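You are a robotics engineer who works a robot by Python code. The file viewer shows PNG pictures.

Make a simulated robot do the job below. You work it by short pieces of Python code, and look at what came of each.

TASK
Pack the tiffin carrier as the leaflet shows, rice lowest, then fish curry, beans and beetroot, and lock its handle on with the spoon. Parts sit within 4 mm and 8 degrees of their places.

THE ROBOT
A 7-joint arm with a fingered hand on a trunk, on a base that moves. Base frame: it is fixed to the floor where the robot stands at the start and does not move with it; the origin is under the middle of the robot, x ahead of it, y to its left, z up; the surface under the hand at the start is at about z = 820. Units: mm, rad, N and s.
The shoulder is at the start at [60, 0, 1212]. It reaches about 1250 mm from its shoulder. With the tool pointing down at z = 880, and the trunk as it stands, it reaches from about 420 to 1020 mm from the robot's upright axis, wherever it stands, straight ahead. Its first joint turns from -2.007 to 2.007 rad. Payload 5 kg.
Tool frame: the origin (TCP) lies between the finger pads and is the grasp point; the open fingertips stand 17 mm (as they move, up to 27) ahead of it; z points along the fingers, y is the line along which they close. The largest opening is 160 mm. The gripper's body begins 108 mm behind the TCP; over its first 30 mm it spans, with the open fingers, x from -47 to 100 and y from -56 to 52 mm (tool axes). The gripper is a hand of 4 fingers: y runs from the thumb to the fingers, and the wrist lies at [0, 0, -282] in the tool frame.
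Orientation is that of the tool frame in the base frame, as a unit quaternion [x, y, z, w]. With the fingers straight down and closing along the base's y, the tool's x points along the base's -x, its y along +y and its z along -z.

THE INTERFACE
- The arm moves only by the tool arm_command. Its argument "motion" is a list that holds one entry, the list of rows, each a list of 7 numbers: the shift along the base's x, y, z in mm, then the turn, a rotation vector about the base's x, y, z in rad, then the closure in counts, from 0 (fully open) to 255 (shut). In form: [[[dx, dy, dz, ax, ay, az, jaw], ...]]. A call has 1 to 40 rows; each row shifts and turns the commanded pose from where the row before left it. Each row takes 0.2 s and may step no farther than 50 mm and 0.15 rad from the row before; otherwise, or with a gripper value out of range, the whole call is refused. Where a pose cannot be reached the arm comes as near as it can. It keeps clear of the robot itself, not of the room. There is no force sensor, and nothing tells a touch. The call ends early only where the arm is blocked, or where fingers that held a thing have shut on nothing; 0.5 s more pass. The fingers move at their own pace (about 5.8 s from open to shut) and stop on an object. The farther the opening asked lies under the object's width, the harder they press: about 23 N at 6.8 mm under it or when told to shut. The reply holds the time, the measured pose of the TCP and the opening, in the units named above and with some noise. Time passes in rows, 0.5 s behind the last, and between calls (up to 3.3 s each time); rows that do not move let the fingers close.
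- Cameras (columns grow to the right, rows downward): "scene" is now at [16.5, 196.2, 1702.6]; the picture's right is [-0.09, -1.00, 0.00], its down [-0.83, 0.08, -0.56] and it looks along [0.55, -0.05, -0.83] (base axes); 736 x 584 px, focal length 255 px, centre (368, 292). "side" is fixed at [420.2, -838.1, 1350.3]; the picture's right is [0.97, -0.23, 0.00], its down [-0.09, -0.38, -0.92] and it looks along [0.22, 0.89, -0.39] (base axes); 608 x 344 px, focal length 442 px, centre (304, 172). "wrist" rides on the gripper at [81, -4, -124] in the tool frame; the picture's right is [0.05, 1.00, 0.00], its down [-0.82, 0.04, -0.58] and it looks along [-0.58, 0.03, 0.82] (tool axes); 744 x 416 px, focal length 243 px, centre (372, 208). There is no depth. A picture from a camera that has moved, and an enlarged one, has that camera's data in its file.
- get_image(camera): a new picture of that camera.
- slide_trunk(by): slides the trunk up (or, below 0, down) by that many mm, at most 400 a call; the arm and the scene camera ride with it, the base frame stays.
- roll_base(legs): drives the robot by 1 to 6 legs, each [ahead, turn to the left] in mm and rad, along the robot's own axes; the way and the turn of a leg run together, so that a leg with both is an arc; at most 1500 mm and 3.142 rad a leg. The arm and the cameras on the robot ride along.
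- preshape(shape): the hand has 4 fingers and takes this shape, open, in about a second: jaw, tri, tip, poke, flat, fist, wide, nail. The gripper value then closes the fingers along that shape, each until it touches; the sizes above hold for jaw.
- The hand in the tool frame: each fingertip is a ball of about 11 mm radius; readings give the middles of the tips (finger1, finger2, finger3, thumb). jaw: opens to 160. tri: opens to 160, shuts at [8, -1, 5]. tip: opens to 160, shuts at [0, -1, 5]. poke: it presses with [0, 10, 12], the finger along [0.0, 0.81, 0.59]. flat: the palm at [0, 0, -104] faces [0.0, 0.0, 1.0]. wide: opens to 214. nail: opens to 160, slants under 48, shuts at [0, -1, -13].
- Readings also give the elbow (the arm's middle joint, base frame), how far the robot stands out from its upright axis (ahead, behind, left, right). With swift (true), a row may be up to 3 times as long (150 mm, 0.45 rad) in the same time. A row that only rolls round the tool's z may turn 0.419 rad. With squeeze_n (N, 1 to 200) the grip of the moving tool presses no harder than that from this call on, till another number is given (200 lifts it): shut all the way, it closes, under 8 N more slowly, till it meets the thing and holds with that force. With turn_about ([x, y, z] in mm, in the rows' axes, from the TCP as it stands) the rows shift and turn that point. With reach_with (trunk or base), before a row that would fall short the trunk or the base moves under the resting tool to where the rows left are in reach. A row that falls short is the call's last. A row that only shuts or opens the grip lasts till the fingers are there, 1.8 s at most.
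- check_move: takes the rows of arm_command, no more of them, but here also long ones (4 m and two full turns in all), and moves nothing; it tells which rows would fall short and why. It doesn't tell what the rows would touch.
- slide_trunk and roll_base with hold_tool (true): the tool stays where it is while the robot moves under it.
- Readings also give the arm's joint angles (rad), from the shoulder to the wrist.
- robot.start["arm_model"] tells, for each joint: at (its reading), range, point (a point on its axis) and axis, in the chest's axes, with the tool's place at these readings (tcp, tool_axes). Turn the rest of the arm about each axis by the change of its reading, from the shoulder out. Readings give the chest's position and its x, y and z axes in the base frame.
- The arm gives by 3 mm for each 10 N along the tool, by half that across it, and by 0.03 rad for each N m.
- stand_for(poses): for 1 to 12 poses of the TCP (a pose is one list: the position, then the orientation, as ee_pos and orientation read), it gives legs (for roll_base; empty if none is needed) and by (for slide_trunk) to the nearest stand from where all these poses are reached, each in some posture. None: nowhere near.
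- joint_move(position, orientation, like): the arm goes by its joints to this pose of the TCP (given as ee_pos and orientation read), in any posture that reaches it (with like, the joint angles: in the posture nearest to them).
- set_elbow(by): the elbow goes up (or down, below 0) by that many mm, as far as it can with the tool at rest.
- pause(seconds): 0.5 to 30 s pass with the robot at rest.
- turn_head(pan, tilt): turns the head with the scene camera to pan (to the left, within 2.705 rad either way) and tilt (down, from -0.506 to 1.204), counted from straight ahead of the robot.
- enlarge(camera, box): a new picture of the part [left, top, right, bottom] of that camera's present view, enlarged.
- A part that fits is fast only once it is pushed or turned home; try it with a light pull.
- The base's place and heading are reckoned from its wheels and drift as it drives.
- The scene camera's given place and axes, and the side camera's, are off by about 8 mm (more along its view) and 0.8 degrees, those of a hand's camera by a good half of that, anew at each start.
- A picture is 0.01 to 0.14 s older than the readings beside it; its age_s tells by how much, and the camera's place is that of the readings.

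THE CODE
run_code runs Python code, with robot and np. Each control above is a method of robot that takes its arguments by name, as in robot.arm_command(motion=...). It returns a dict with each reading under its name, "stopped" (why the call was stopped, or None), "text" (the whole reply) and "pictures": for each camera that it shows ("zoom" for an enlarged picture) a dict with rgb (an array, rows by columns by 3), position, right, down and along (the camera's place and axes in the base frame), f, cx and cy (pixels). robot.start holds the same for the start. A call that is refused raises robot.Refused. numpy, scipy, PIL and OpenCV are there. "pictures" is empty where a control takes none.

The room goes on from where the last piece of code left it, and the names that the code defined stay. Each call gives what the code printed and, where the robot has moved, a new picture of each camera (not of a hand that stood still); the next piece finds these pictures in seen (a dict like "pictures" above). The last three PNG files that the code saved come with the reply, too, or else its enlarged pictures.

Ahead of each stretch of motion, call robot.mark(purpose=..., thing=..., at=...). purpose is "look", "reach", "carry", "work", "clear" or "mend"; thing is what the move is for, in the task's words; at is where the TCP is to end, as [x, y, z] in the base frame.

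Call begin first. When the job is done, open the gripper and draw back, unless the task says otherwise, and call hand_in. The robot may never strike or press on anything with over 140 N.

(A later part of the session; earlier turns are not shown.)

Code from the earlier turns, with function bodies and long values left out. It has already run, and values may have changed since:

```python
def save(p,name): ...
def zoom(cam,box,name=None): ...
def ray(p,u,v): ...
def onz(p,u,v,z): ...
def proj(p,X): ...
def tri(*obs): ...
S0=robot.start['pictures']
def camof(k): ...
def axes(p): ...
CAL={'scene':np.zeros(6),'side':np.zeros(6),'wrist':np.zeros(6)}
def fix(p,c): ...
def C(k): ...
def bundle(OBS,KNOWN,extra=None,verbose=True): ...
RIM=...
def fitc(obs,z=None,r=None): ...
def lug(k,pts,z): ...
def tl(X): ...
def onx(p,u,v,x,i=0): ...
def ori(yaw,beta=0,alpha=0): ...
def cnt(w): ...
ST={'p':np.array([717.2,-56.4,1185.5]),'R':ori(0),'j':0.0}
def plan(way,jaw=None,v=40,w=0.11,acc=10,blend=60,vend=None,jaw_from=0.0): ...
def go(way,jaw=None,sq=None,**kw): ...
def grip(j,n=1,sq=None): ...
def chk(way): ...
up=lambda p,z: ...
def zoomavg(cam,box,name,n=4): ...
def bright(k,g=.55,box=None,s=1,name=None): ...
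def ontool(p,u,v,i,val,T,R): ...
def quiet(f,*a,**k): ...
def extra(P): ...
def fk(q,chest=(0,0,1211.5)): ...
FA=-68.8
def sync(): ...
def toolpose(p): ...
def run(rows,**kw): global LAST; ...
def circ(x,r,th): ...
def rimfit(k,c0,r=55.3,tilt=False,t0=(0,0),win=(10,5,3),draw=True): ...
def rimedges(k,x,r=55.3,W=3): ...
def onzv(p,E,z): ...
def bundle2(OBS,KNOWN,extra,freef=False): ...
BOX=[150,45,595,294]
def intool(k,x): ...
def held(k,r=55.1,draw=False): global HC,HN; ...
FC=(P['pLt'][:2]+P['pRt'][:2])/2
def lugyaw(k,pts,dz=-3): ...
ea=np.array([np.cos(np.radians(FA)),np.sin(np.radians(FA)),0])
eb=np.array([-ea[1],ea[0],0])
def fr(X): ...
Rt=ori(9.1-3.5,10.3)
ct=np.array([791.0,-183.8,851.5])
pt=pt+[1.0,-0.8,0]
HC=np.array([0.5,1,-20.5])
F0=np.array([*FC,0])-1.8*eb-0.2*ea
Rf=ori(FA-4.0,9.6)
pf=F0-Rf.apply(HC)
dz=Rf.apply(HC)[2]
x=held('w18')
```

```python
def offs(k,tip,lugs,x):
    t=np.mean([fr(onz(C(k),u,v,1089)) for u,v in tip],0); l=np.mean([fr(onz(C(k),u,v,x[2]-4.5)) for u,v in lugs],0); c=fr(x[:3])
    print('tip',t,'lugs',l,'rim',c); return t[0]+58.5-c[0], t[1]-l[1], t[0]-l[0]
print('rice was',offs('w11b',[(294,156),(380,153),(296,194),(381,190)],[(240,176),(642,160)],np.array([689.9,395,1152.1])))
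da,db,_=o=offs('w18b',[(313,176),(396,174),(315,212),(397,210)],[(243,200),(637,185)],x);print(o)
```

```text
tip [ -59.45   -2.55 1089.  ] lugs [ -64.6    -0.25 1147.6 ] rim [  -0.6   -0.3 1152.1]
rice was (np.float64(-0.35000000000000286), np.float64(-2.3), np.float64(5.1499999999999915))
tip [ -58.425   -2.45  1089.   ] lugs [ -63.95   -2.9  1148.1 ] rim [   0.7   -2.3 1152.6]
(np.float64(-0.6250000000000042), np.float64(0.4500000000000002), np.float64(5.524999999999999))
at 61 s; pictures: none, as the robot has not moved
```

```python
F1=F0-0.5*ea+0.6*eb
Rf2=ori(FA-4.0,10.1); pf1=F1-Rf.apply(HC); pf=F1-Rf2.apply(HC)
r=go([(up(pf1,1128),Rf),(up(pf1,1060),Rf),(up(pf,990),Rf2),(up(pf,932.5-dz),Rf2)],v=16,acc=3,vend=3,blend=[3,20,20]);Rf=Rf2;x=held('w19')
zoom('side',[245,70,365,190],'d19');bright('d19',.7,s=2);zoom('side',[260,125,332,173],'d19b');bright('d19b',.7,s=2)
```

```text
19 rows; t 65.6 pos [690.7 396.4 911.9] [689.4, 396.4, 911.8] err [-0.5 -0.4 -0.8] [-0.14  0.11 -0.3 ] w 95.4 tips [[30.1, 53.4, 6.3], [-1.1, 60.3, 6.6], [-30.6, 55.0, 5.8], [0.2, -67.5, 5.0]] q [-0.637, 0.794, -0.079, 1.705, 0.009, 0.475, 0.284]
w19 rim [688.37 395.38 932.01] tilt deg [-0.73 -0.26] mad 0.35 115
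   in tool [ -0.36   0.96 -20.2 ] [0.67 9.87]
at 66 s; pictures: scene, wrist, side, w19.png, d19.png, d19b.png
```

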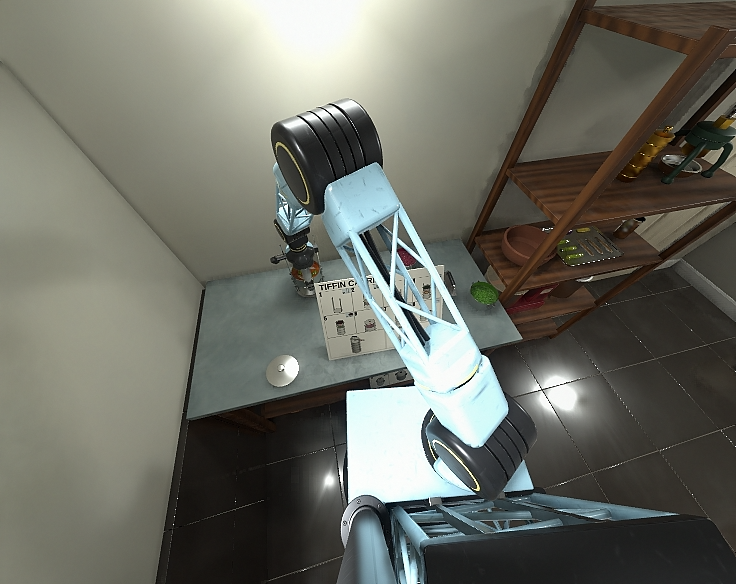

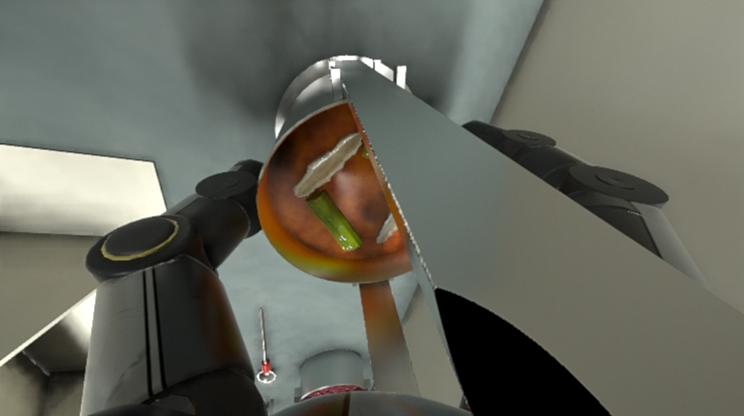

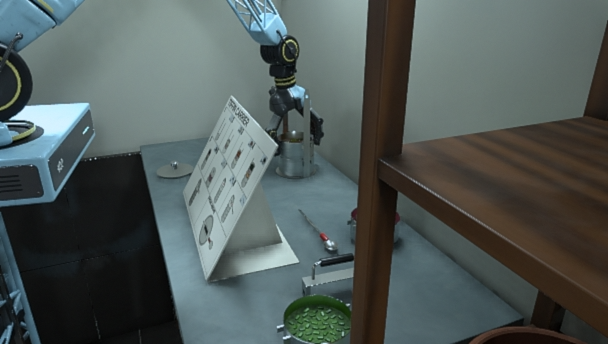

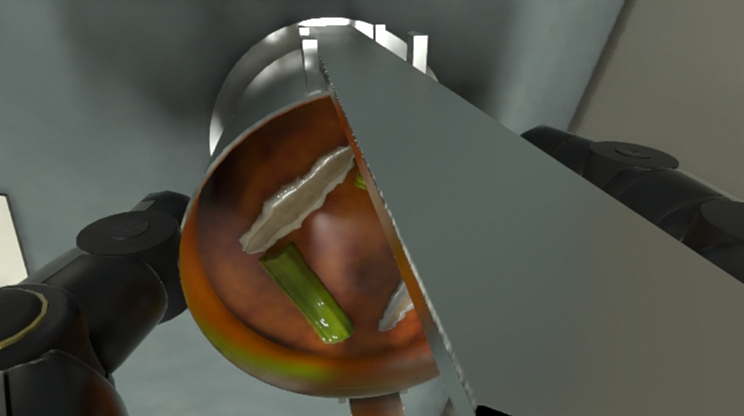

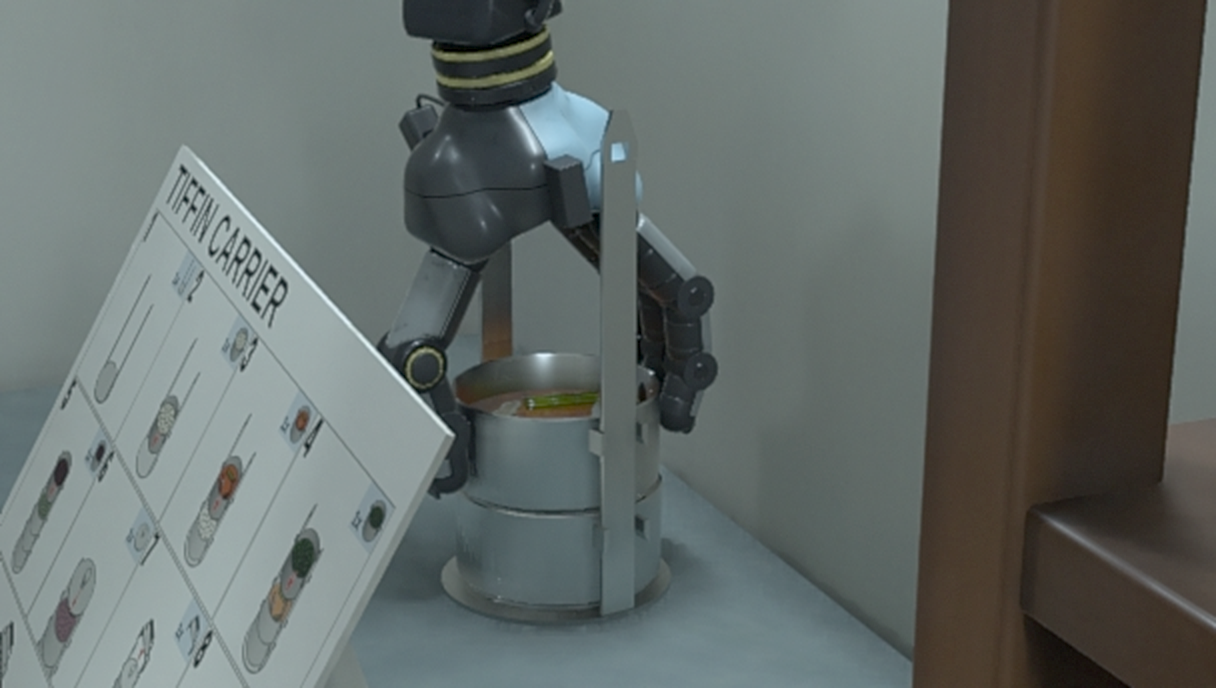

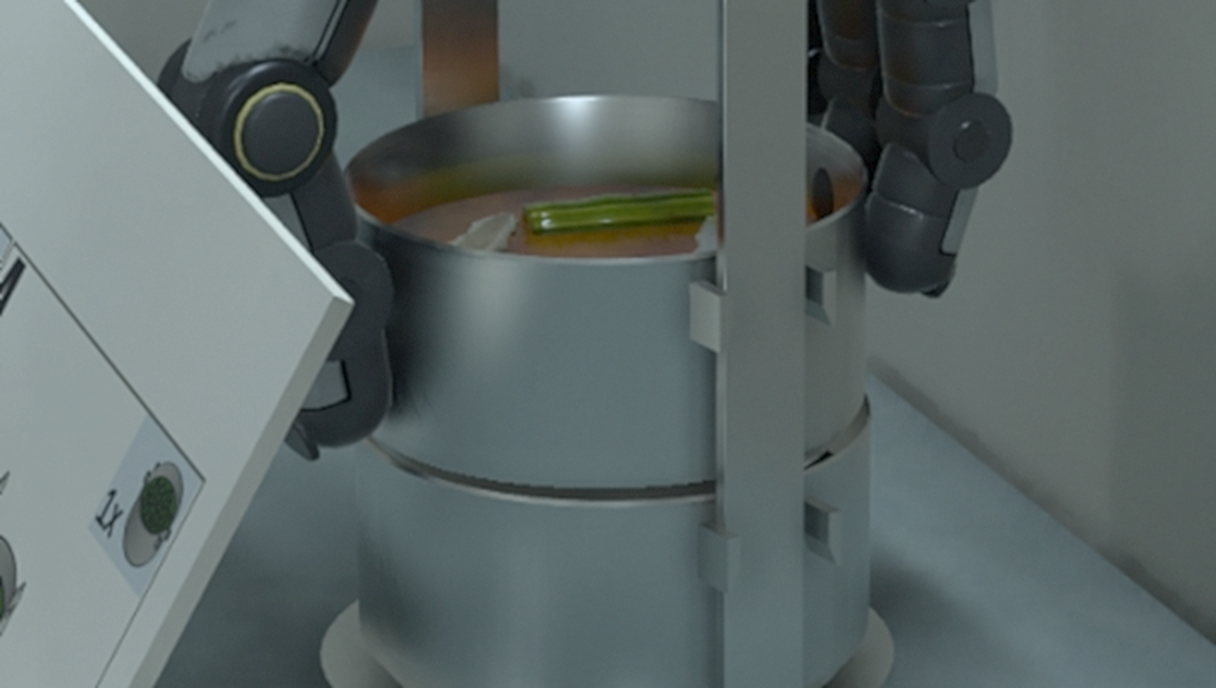

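```python
pf=pf+0.7*eb
r=run([[*(0.7*eb[:2]),-3,0,0,0,ST['j']]])
robot.mark(purpose='clear',thing='fish curry tin',at=up(pf,1135).round().tolist())
j=cnt(132);ST['j']=j
r=run([[0,0,0,0,0,0,j]]+plan([(up(pf-0.7*eb,1135),Rf)],v=30,acc=5,vend=12))
zoom('wrist',[260,30,460,160],'w20');x=rimfit('w20',[*FC,930],r=55.1,tilt=True,draw=False);print(fr(x[:3]))
zoom('wrist',[296,165,420,235],'w20p')
zoom('side',[260,125,332,173],'d20b');bright('d20b',.7,s=2)
print(fitc(RIM['beans'],z=876.1));X=np.vstack([lug('d_beans',[(47,243),(84,311)],872),lug('s_right',[(591,337),(627,329)],872)]);d=X[2:].mean(0)-X[:2].mean(0);print(X.mean(0),np.degrees(np.arctan2(d[1],d[0])))
```

```text
1 rows; t 66.2 pos [690.9 396.5 909.9] [691.0, 397.3, 909.9] err [-1.  -0.6  0.2] [-0.14  0.11 -0.21] w 95.2 tips [[30.1, 53.4, 6.3], [-1.1, 60.3, 6.6], [-30.6, 55.0, 5.8], [0.2, -67.5, 5.0]] q [-0.637, 0.799, -0.077, 1.703, 0.009, 0.475, 0.283]
13 rows; t 70.6 pos [ 689.   396.5 1135.5] [689.4, 398.0, 1134.3] err [-2.2 -0.3  0.5] [-0.07  0.   -0.16] w 132.9 tips [[29.9, 76.1, 7.3], [-0.3, 76.6, 7.5], [-30.2, 76.7, 7.1], [-0.3, -79.6, 3.6]] q [-0.658, 0.524, -0.106, 1.623, 0.005, 0.826, 0.271]
w20 rim [687.19 394.89 930.67] tilt deg [-2.05 -1.6 ] mad 0.46 172
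[ -1.5  -2.9 930.7]
(array([ 570.456, -312.651,  876.123,   55.326]), np.float64(0.6355571975228552))
[ 569.425 -312.507  872.   ] 11.130568126613205
at 71 s; pictures: scene, wrist, side, w20.png, w20p.png, d20b.png
```

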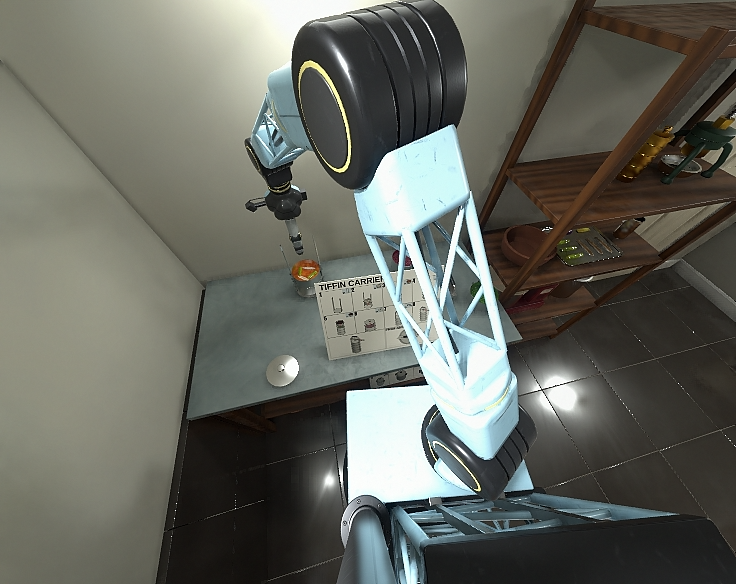

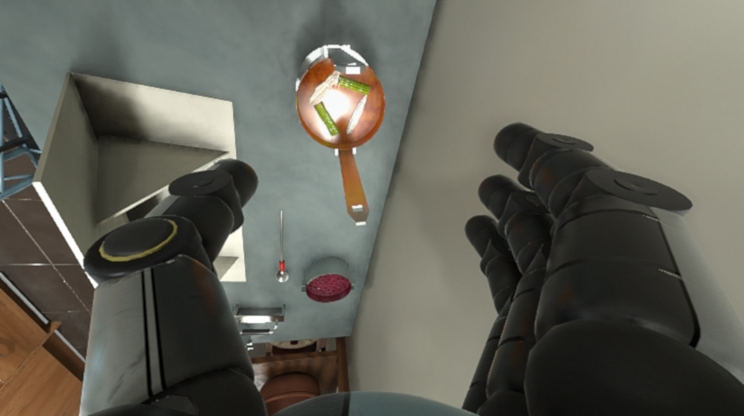

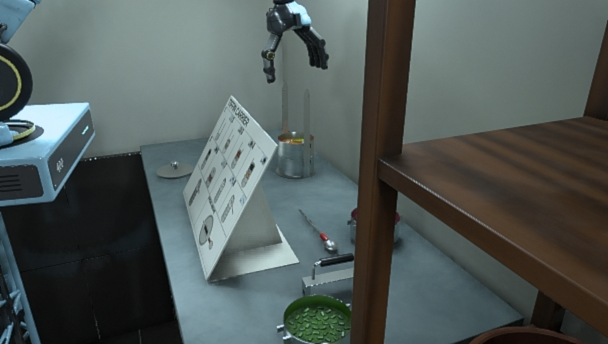

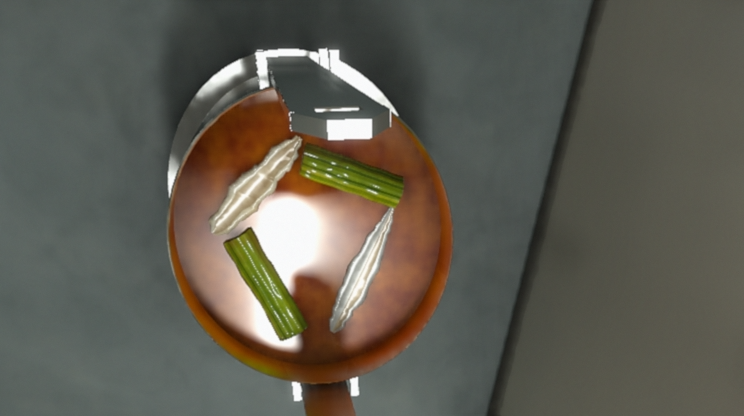

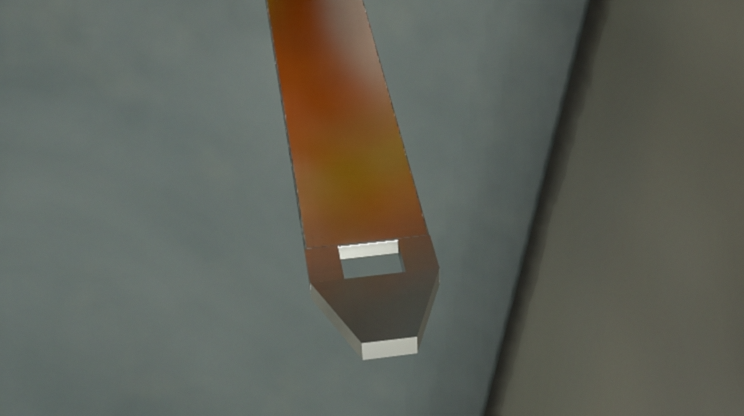

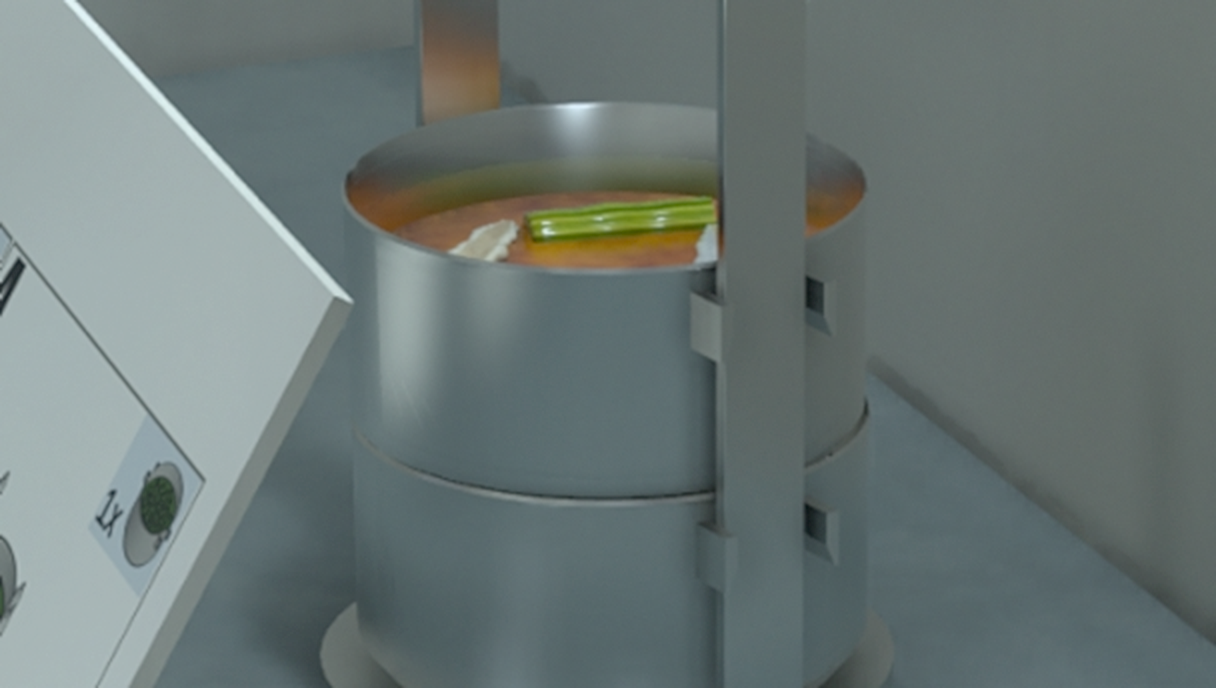

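```python
zoom('scene',[460,130,660,340],'s20');bright('s20',.65)
sd=fix(S0['side'],CAL['side'])
tt=np.array([-0.157,0.9876,0]);nn=np.array([0.9876,0.157,0])
for uv in [(367,143),(378,160),(403,143)]:
    o,d=ray(sd,*uv); print([(proj(C('s20'),o+d*s).round(0).tolist(),round((o+d*s)@tt)) for s in (440,460,480,500)])
```

```text
[([401.0, 262.0], -536), ([378.0, 263.0], -520), ([356.0, 264.0], -504), ([334.0, 265.0], -488)]
[([397.0, 267.0], -547), ([374.0, 268.0], -532), ([352.0, 269.0], -516), ([330.0, 270.0], -500)]
[([399.0, 240.0], -555), ([377.0, 240.0], -539), ([355.0, 241.0], -524), ([333.0, 241.0], -509)]
at 71 s; pictures: s20.png
```

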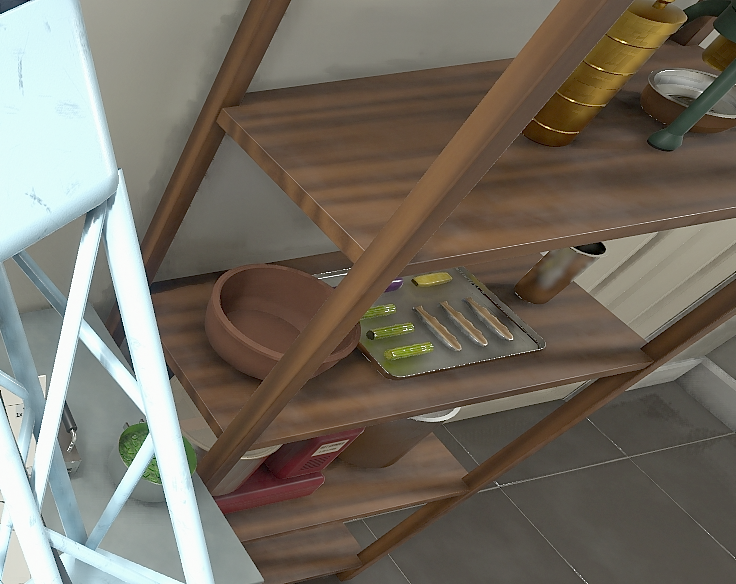

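```python
Rt=ori(11.1-14,0); ct=np.array([570.3,-312.6,860]); pt=ct-Rt.apply([0,-1.5,5.3])
robot.mark(purpose='reach',thing='beans tin',at=pt.round().tolist())
r=go([(np.array([578,-300,1155]),Rt),(up(pt,1010),Rt),(up(pt,925),Rt)],jaw=cnt(126),v=46,acc=12,vend=8,blend=[100,30])
zoom('wrist',BOX,'w21');x=rimfit('w21',[570.3,-312.6,876],r=55.1)
```

```text
25 rows; t 76.3 pos [ 569.7 -312.4  927.5] [568.8, -310.9, 924.7] err [-0.7 -1.3  2.5] [0.21 0.06 0.08] w 123.4 tips [[30.2, 73.0, 5.6], [-0.5, 73.8, 6.0], [-29.6, 73.4, 5.7], [0.4, -75.6, 3.8]] q [0.49, 0.642, -0.073, 1.984, 0.093, 0.522, -2.152]
w21 rim [ 571.43 -315.31  876.77] tilt deg [0. 0.] mad 0.3 180
at 76 s; pictures: scene, wrist, side, w21.png, fit.png
```

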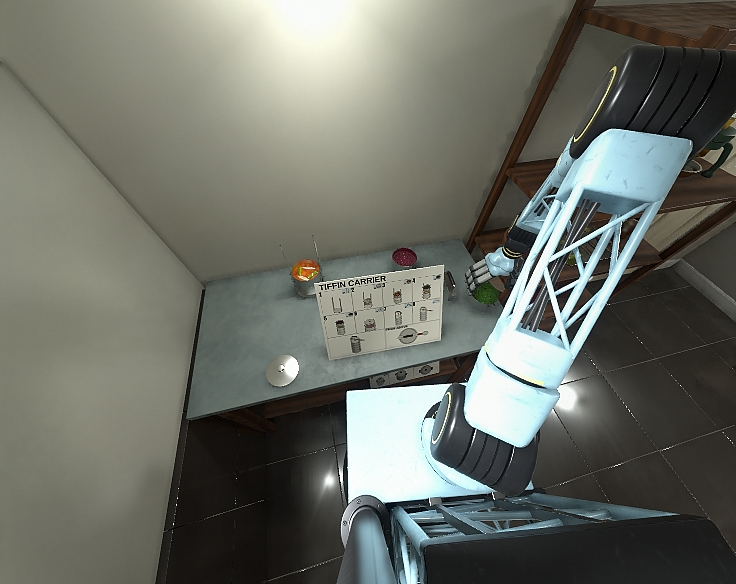

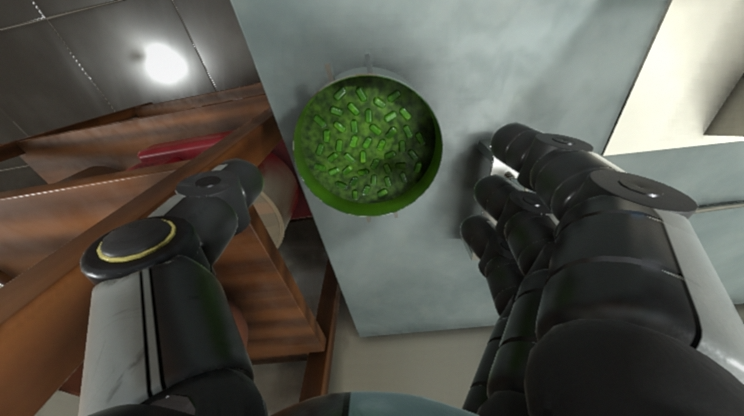

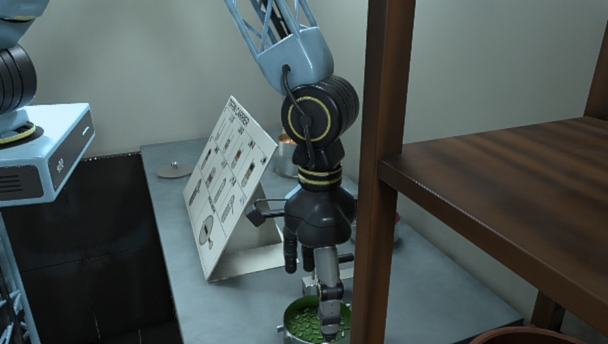

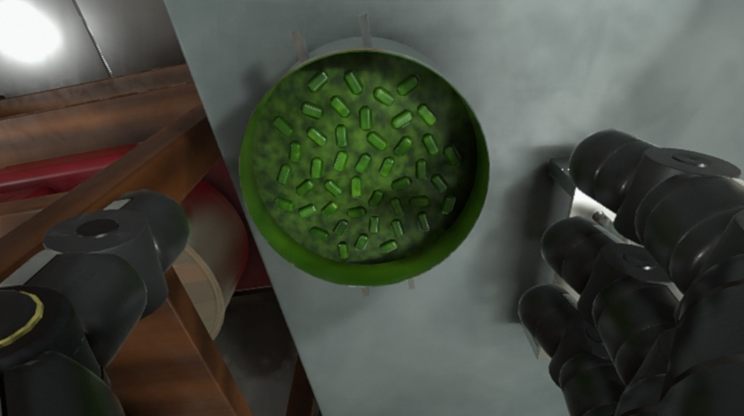

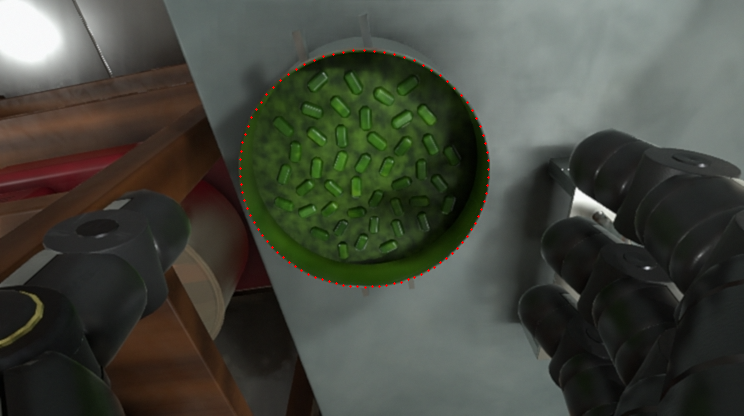

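```python
pt=pt+[1.2,-1.3,-1]
robot.mark(purpose='reach',thing='beans tin',at=pt.round().tolist())
r=run(plan([(up(pt,905),Rt),(pt,Rt)],v=20,acc=8,vend=6,blend=8)+[[0,0,0,0,0,0,cnt(92)]])
robot.mark(purpose='carry',thing='beans tin',at=[690,395,968])
r=go([(pt+[0,0,14],Rt)],v=7,acc=4,vend=8)
HC=np.array([0,-2.5,-11.5]);HN=Rt.inv().apply([0,0,1]);x=held('w22',draw=True)
```

```text
7 rows; t 79.4 pos [ 569.3 -313.4  864.5] [570.9, -311.3, 862.0] err [-2.3 -1.   0.2] [0.24 0.14 0.23] w 94.1 tips [[30.2, 53.9, 5.6], [-0.1, 61.1, 5.5], [-29.5, 54.1, 6.0], [-0.2, -65.4, 4.4]] q [0.511, 0.75, -0.051, 1.974, 0.091, 0.424, -2.152]
4 rows; t 80.6 pos [ 567.8 -313.   877.6] [567.9, -312.8, 877.4] err [-3.8 -0.6 -0.7] [0.23 0.2  0.04] w 94.8 tips [[30.2, 53.9, 5.6], [-0.1, 61.1, 5.5], [-29.6, 53.4, 7.2], [-0.5, -66.9, 3.8]] q [0.496, 0.726, -0.07, 1.977, 0.115, 0.447, -2.173]
w22 rim [ 568.86 -315.76  891.57] tilt deg [-0.37  1.56] mad 0.63 180
   in tool [ -1.17  -2.68 -13.97] [-1.33  0.67]
at 81 s; pictures: scene, wrist, side, w22.png, fit.png
```

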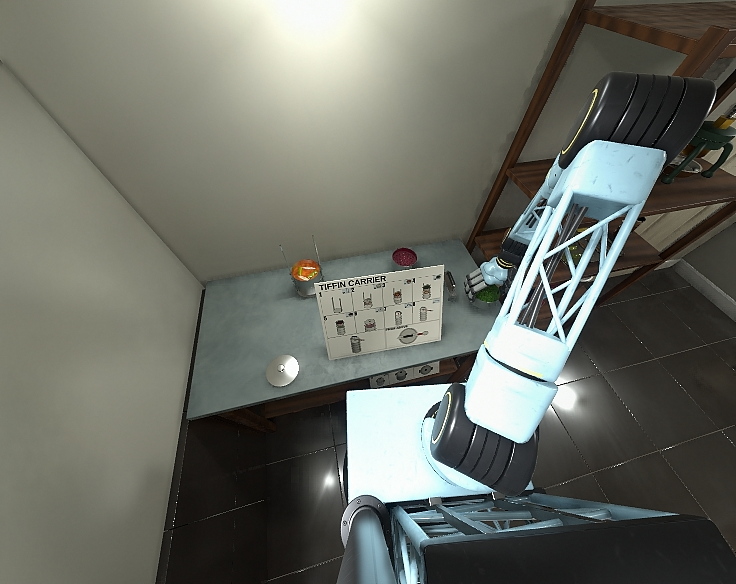

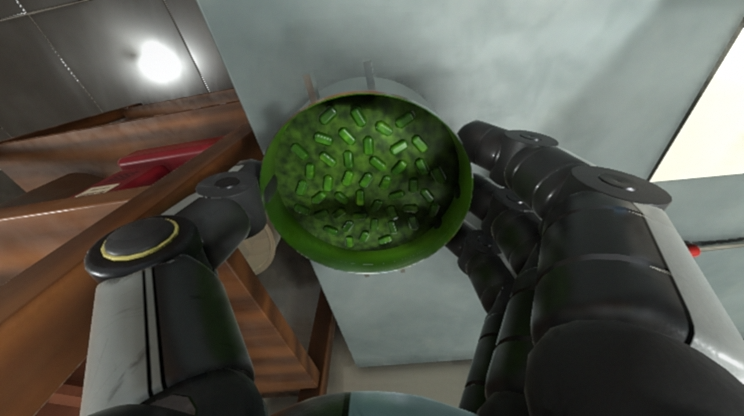

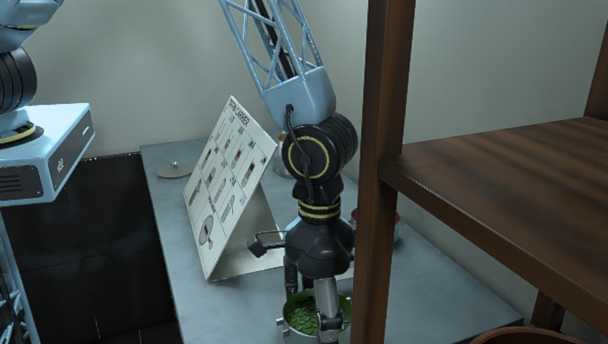

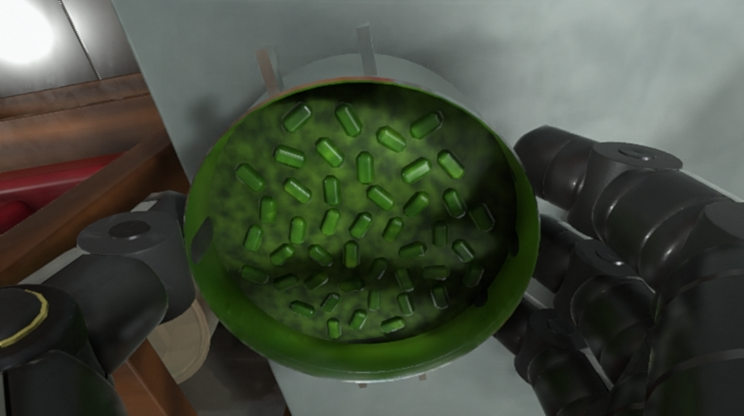

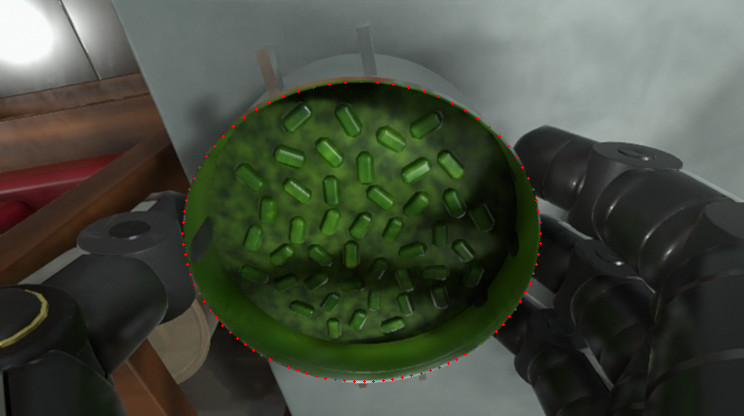

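```python
HC=np.array([-0.7,-2.7,-13.7]);HN=np.array([-0.005,0.008,-1.0]);lugyaw('w22',[(263,50),(362,28),(362,386),(423,379)])
Rf=ori(FA-14.0,0.3); pf=F0-Rf.apply(HC); dz=Rf.apply(HC)[2]
r=go([(pt+[-2,12,150],Rt),(np.array([690,-120,1150]),ori(-20,.3)),(np.array([705,200,1156]),ori(-65,.3)),(up(pf,1156),Rf),(up(pf,1153-dz),Rf)],v=34,w=.085,acc=5,vend=4,blend=[60,100,70,14]);x=held('w23',draw=True)
zoom('wrist',[275,35,399,105],'w23b');zoom('side',[262,52,334,100],'d23');bright('d23',.7,s=2);print(fr(x[:3]))
```

```text
near lug r 64.2 ang -13.23 gap 24.0 axis -13.54
35 rows; t 88.0 pos [ 689.5  393.4 1138.4] [689.8, 393.4, 1139.3] err [-1.9 -1.8 -0.9] [ 0.32 -0.21  0.17] w 94.8 tips [[30.2, 53.9, 5.6], [-0.1, 61.1, 5.5], [-29.6, 53.4, 7.2], [-0.5, -66.9, 3.8]] q [-0.707, 0.599, -0.22, 1.48, 0.141, 1.065, 0.328]
w23 rim [ 686.56  391.9  1151.97] tilt deg [ 0.95 -0.43] mad 0.48 180
   in tool [ -1.03  -2.94 -13.56] [-0.6 -0. ]
[   1.1   -4.6 1152. ]
at 88 s; pictures: scene, wrist, side, fit.png, w23b.png, d23.png
```

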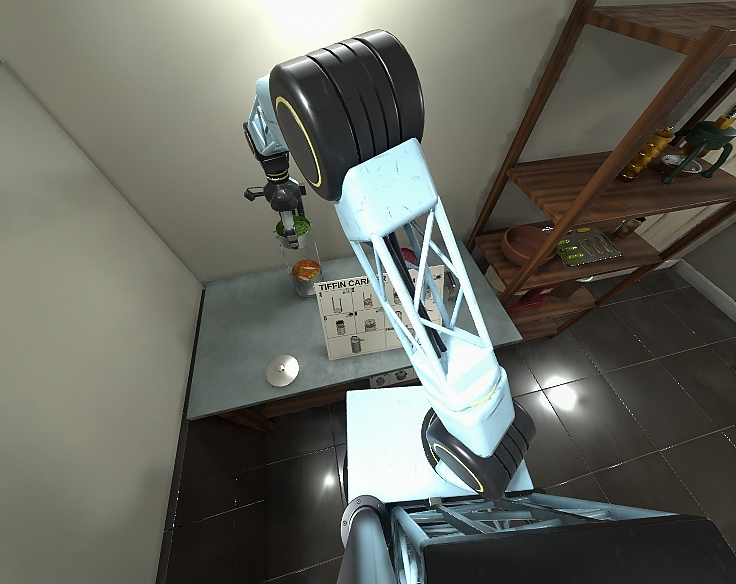

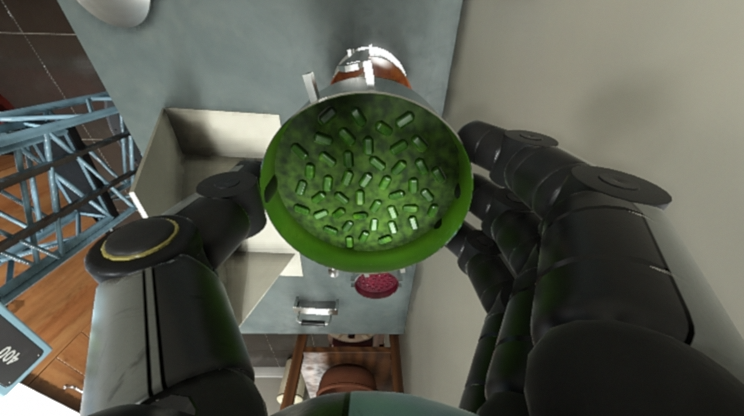

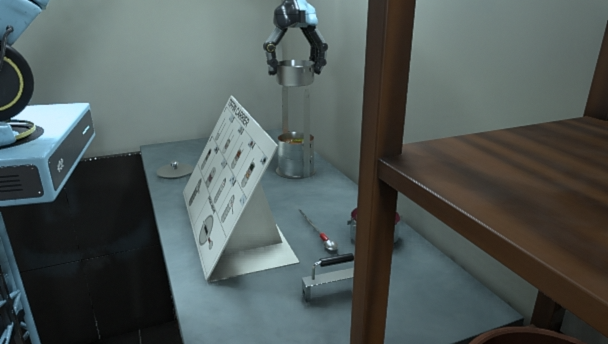

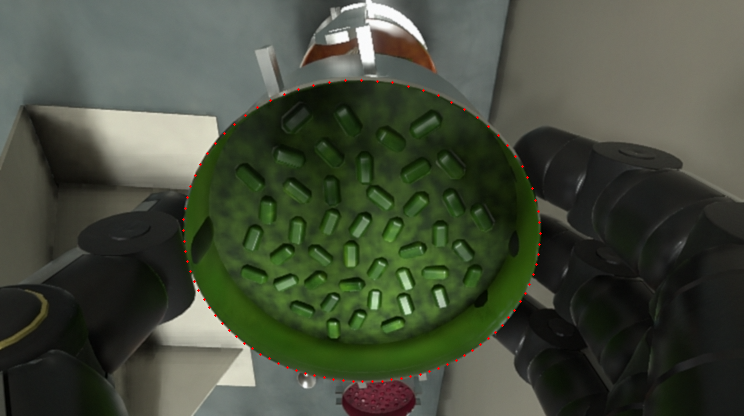

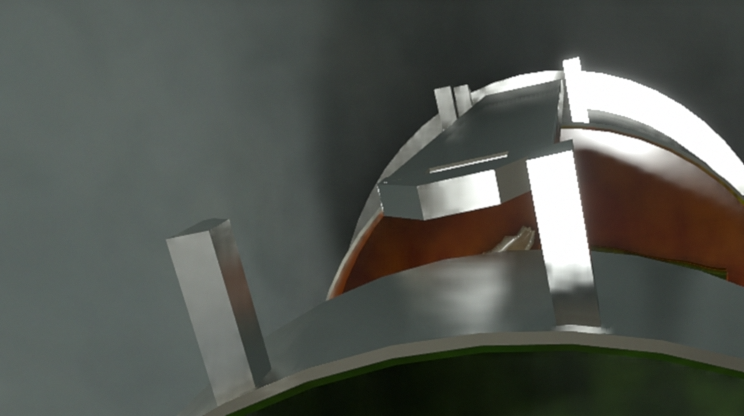

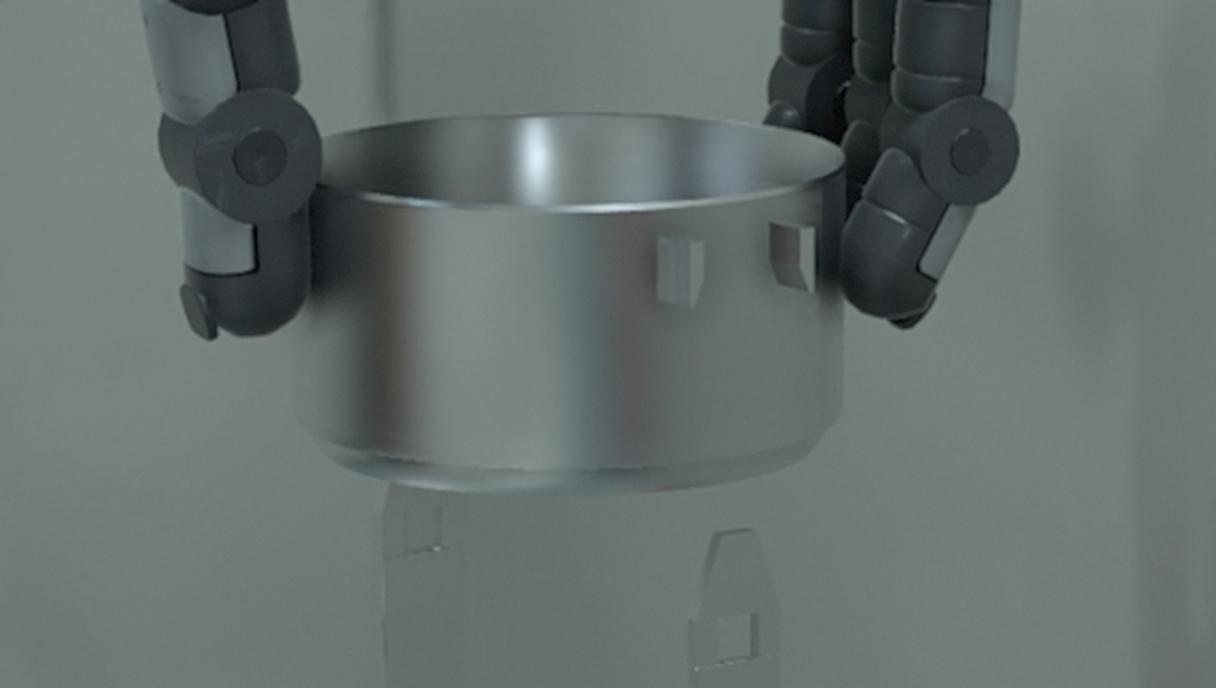

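```python
da,db,dl=o=offs('w23b',[(417,186),(495,170),(423,220),(501,204)],[(188,235),(550,155)],x);print(o)
assert abs(da)<3 and abs(db)<4
F1=ST['p']+Rf.apply(HC)+(da+dl-6.1)/2*ea+(db+0.2)*eb
Rf1=ori(FA-13.6,0.3);Rf2=ori(FA-13.9,1.2); pf1=F1-Rf1.apply(HC); pf=F1-Rf2.apply(HC)
r=go([(up(pf1,1135),Rf1),(up(pf1,1060),Rf1),(up(pf,1000),Rf2),(up(pf,983-dz),Rf2)],v=16,acc=3,vend=3,blend=[2,20,20]);Rf=Rf2;x=held('w24')
zoom('side',[250,60,350,180],'d24');bright('d24',.7,s=2);zoom('side',[260,110,332,158],'d24b');bright('d24b',.7,s=2)
```

```text
tip [ -58.15    -2.475 1089.   ] lugs [ -63.3    -3.95 1147.5 ] rim [   1.1   -4.6 1152. ]
(np.float64(-0.7499999999999987), np.float64(1.475), np.float64(5.149999999999999))
16 rows; t 91.7 pos [691.5 395.9 970. ] [691.2, 396.6, 967.9] err [-1.3 -0.7  0.7] [-0.09 -0.11  0.08] w 94.7 tips [[30.2, 53.9, 5.6], [-0.1, 61.1, 5.5], [-29.6, 53.4, 7.2], [-0.5, -66.9, 3.8]] q [-0.7, 0.78, -0.199, 1.573, 0.182, 0.785, 0.302]
w24 rim [688.43 394.36 983.07] tilt deg [ 0.08 -1.25] mad 0.3 115
   in tool [ -1.12  -2.94 -13.16] [-0.03  0.05]
at 92 s; pictures: scene, wrist, side, w24.png, d24.png, d24b.png
```

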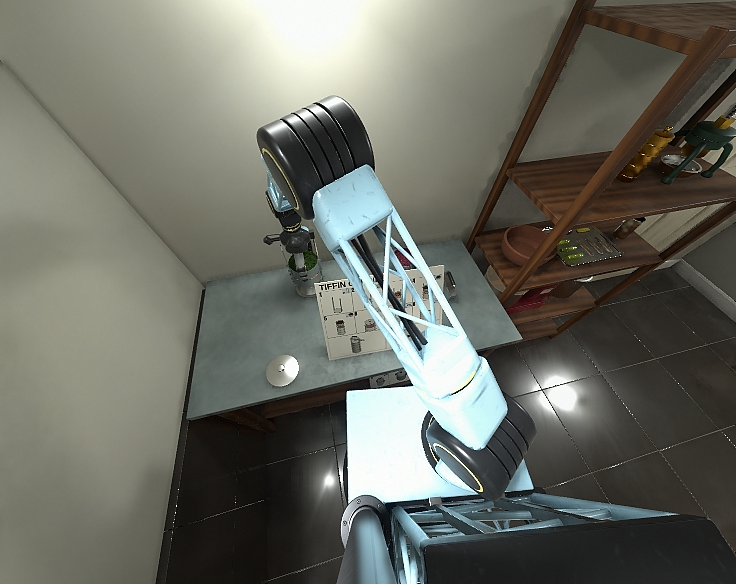

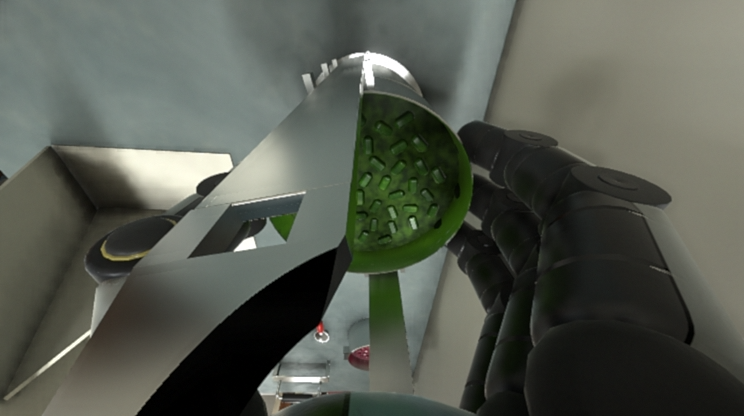

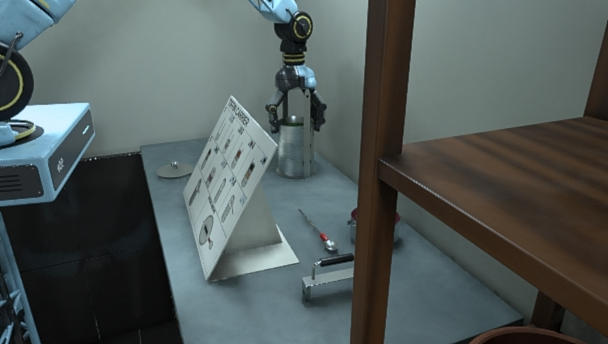

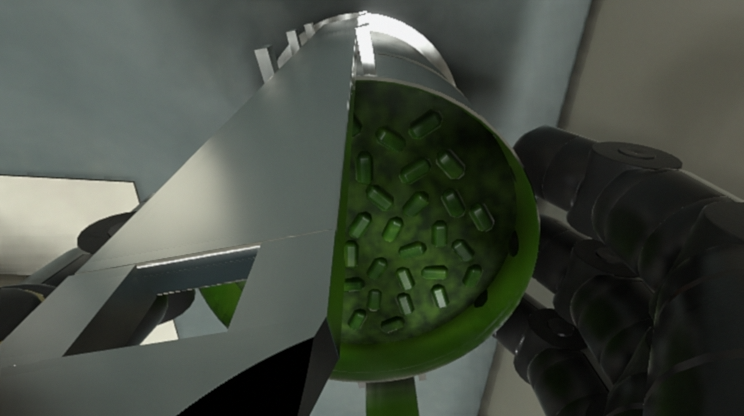

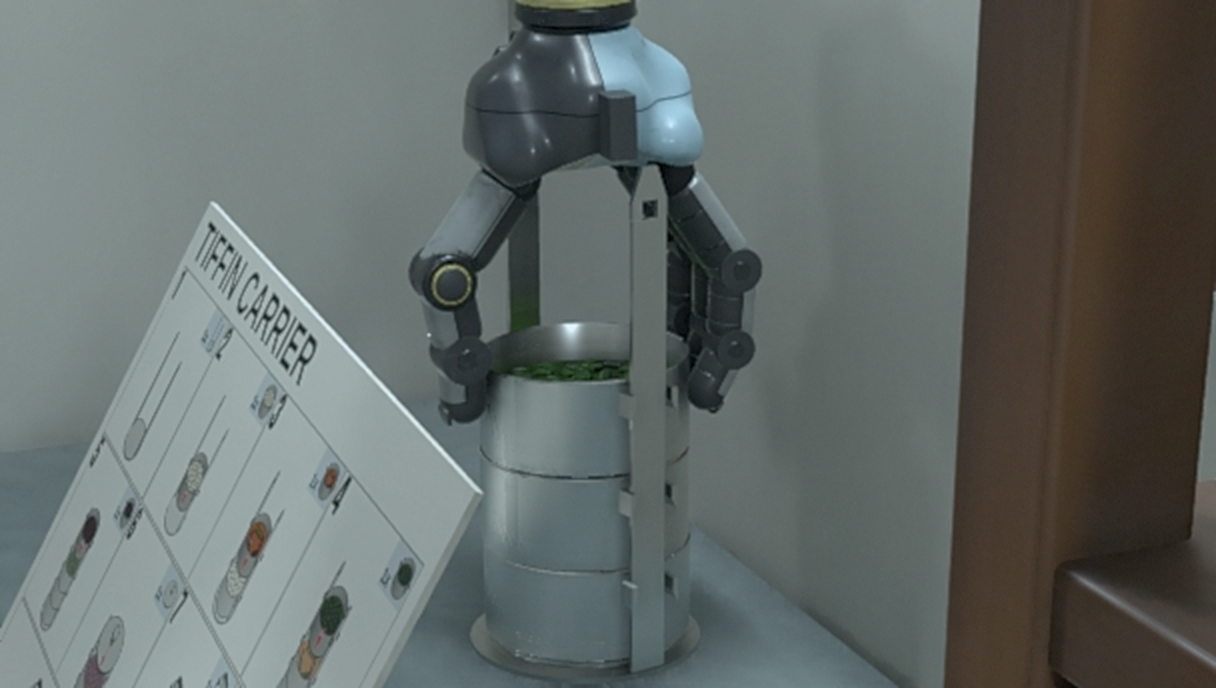

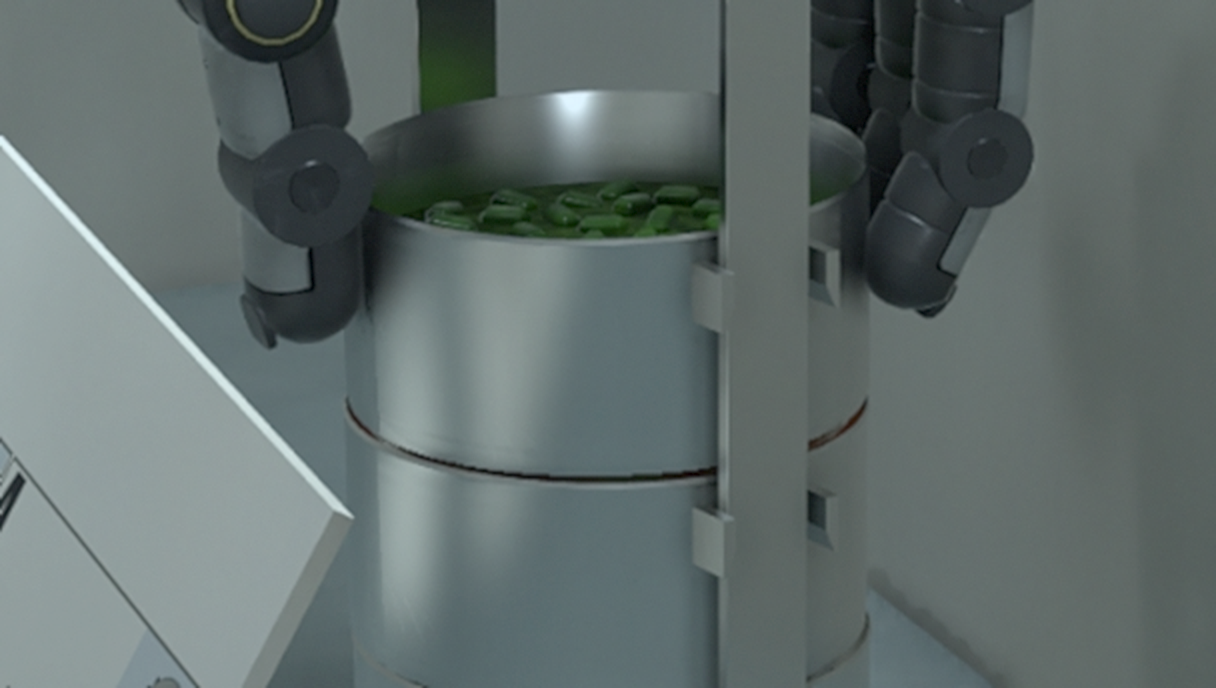

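```python
r=run([[0,0,-2.8,0,0,0,ST['j']]])
robot.mark(purpose='clear',thing='beans tin',at=up(pf,1130).round().tolist())
j=cnt(130);ST['j']=j
r=run([[0,0,0,0,0,0,j]]+plan([(up(pf,1128),Rf)],v=34,acc=6,vend=14))
zoom('wrist',[240,30,490,190],'w25');x=rimfit('w25',[*FC,980.5],r=55.1,tilt=False,draw=False);print(fr(x[:3]))
zoom('side',[260,110,332,158],'d25b');bright('d25b',.7,s=2)
Rt=ori(9.3,0); ct=np.array([781.2,-24.4,856]); pt=ct-Rt.apply([0,-2,5.3])
robot.mark(purpose='reach',thing='beetroot tin',at=pt.round().tolist())
r=go([(np.array([725,200,1135]),ori(-50,0)),(up(pt,1030),ori(5,0)),(up(pt,925),Rt)],v=46,w=.13,acc=12,vend=9,blend=[80,70])
zoom('wrist',BOX,'w26');x=rimfit('w26',[781,-24,876],r=55.1)
```

```text
1 rows; t 92.1 pos [691.4 395.6 968.5] [692.1, 396.0, 966.3] err [-1.4 -1.   2. ] [-0.1   0.15  0.04] w 94.8 tips [[30.2, 53.9, 5.6], [-0.1, 61.1, 5.5], [-29.6, 53.4, 7.2], [-0.5, -66.9, 3.8]] q [-0.698, 0.784, -0.197, 1.569, 0.183, 0.789, 0.3]
10 rows; t 95.7 pos [ 689.9  397.5 1128.1] [691.2, 395.9, 1127.1] err [-2.9  0.9  0.1] [ 0.01 -0.14  0.05] w 130.9 tips [[30.0, 76.1, 7.0], [-0.2, 76.3, 5.5], [-30.4, 75.2, 6.8], [-0.2, -78.1, 3.8]] q [-0.712, 0.609, -0.218, 1.491, 0.133, 1.033, 0.339]
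w25 rim [688.36 395.61 980.96] tilt deg [0. 0.] mad 0.25 170
[ -1.7  -1.5 981. ]
19 rows; t 99.9 pos [778.2 -24.1 925.3] [779.2, -23.5, 924.2] err [-2.6 -1.7  0.3] [ 0.05  0.24 -0.04] w 130.9 tips [[30.0, 76.1, 7.0], [-0.2, 76.3, 5.5], [-30.4, 75.2, 6.8], [-0.2, -78.1, 3.8]] q [0.091, 0.805, 0.082, 1.634, -0.089, 0.712, -1.698]
w26 rim [779.06 -24.83 876.81] tilt deg [0. 0.] mad 0.28 180
at 100 s; pictures: scene, wrist, side, d25b.png, w26.png, fit.png
```

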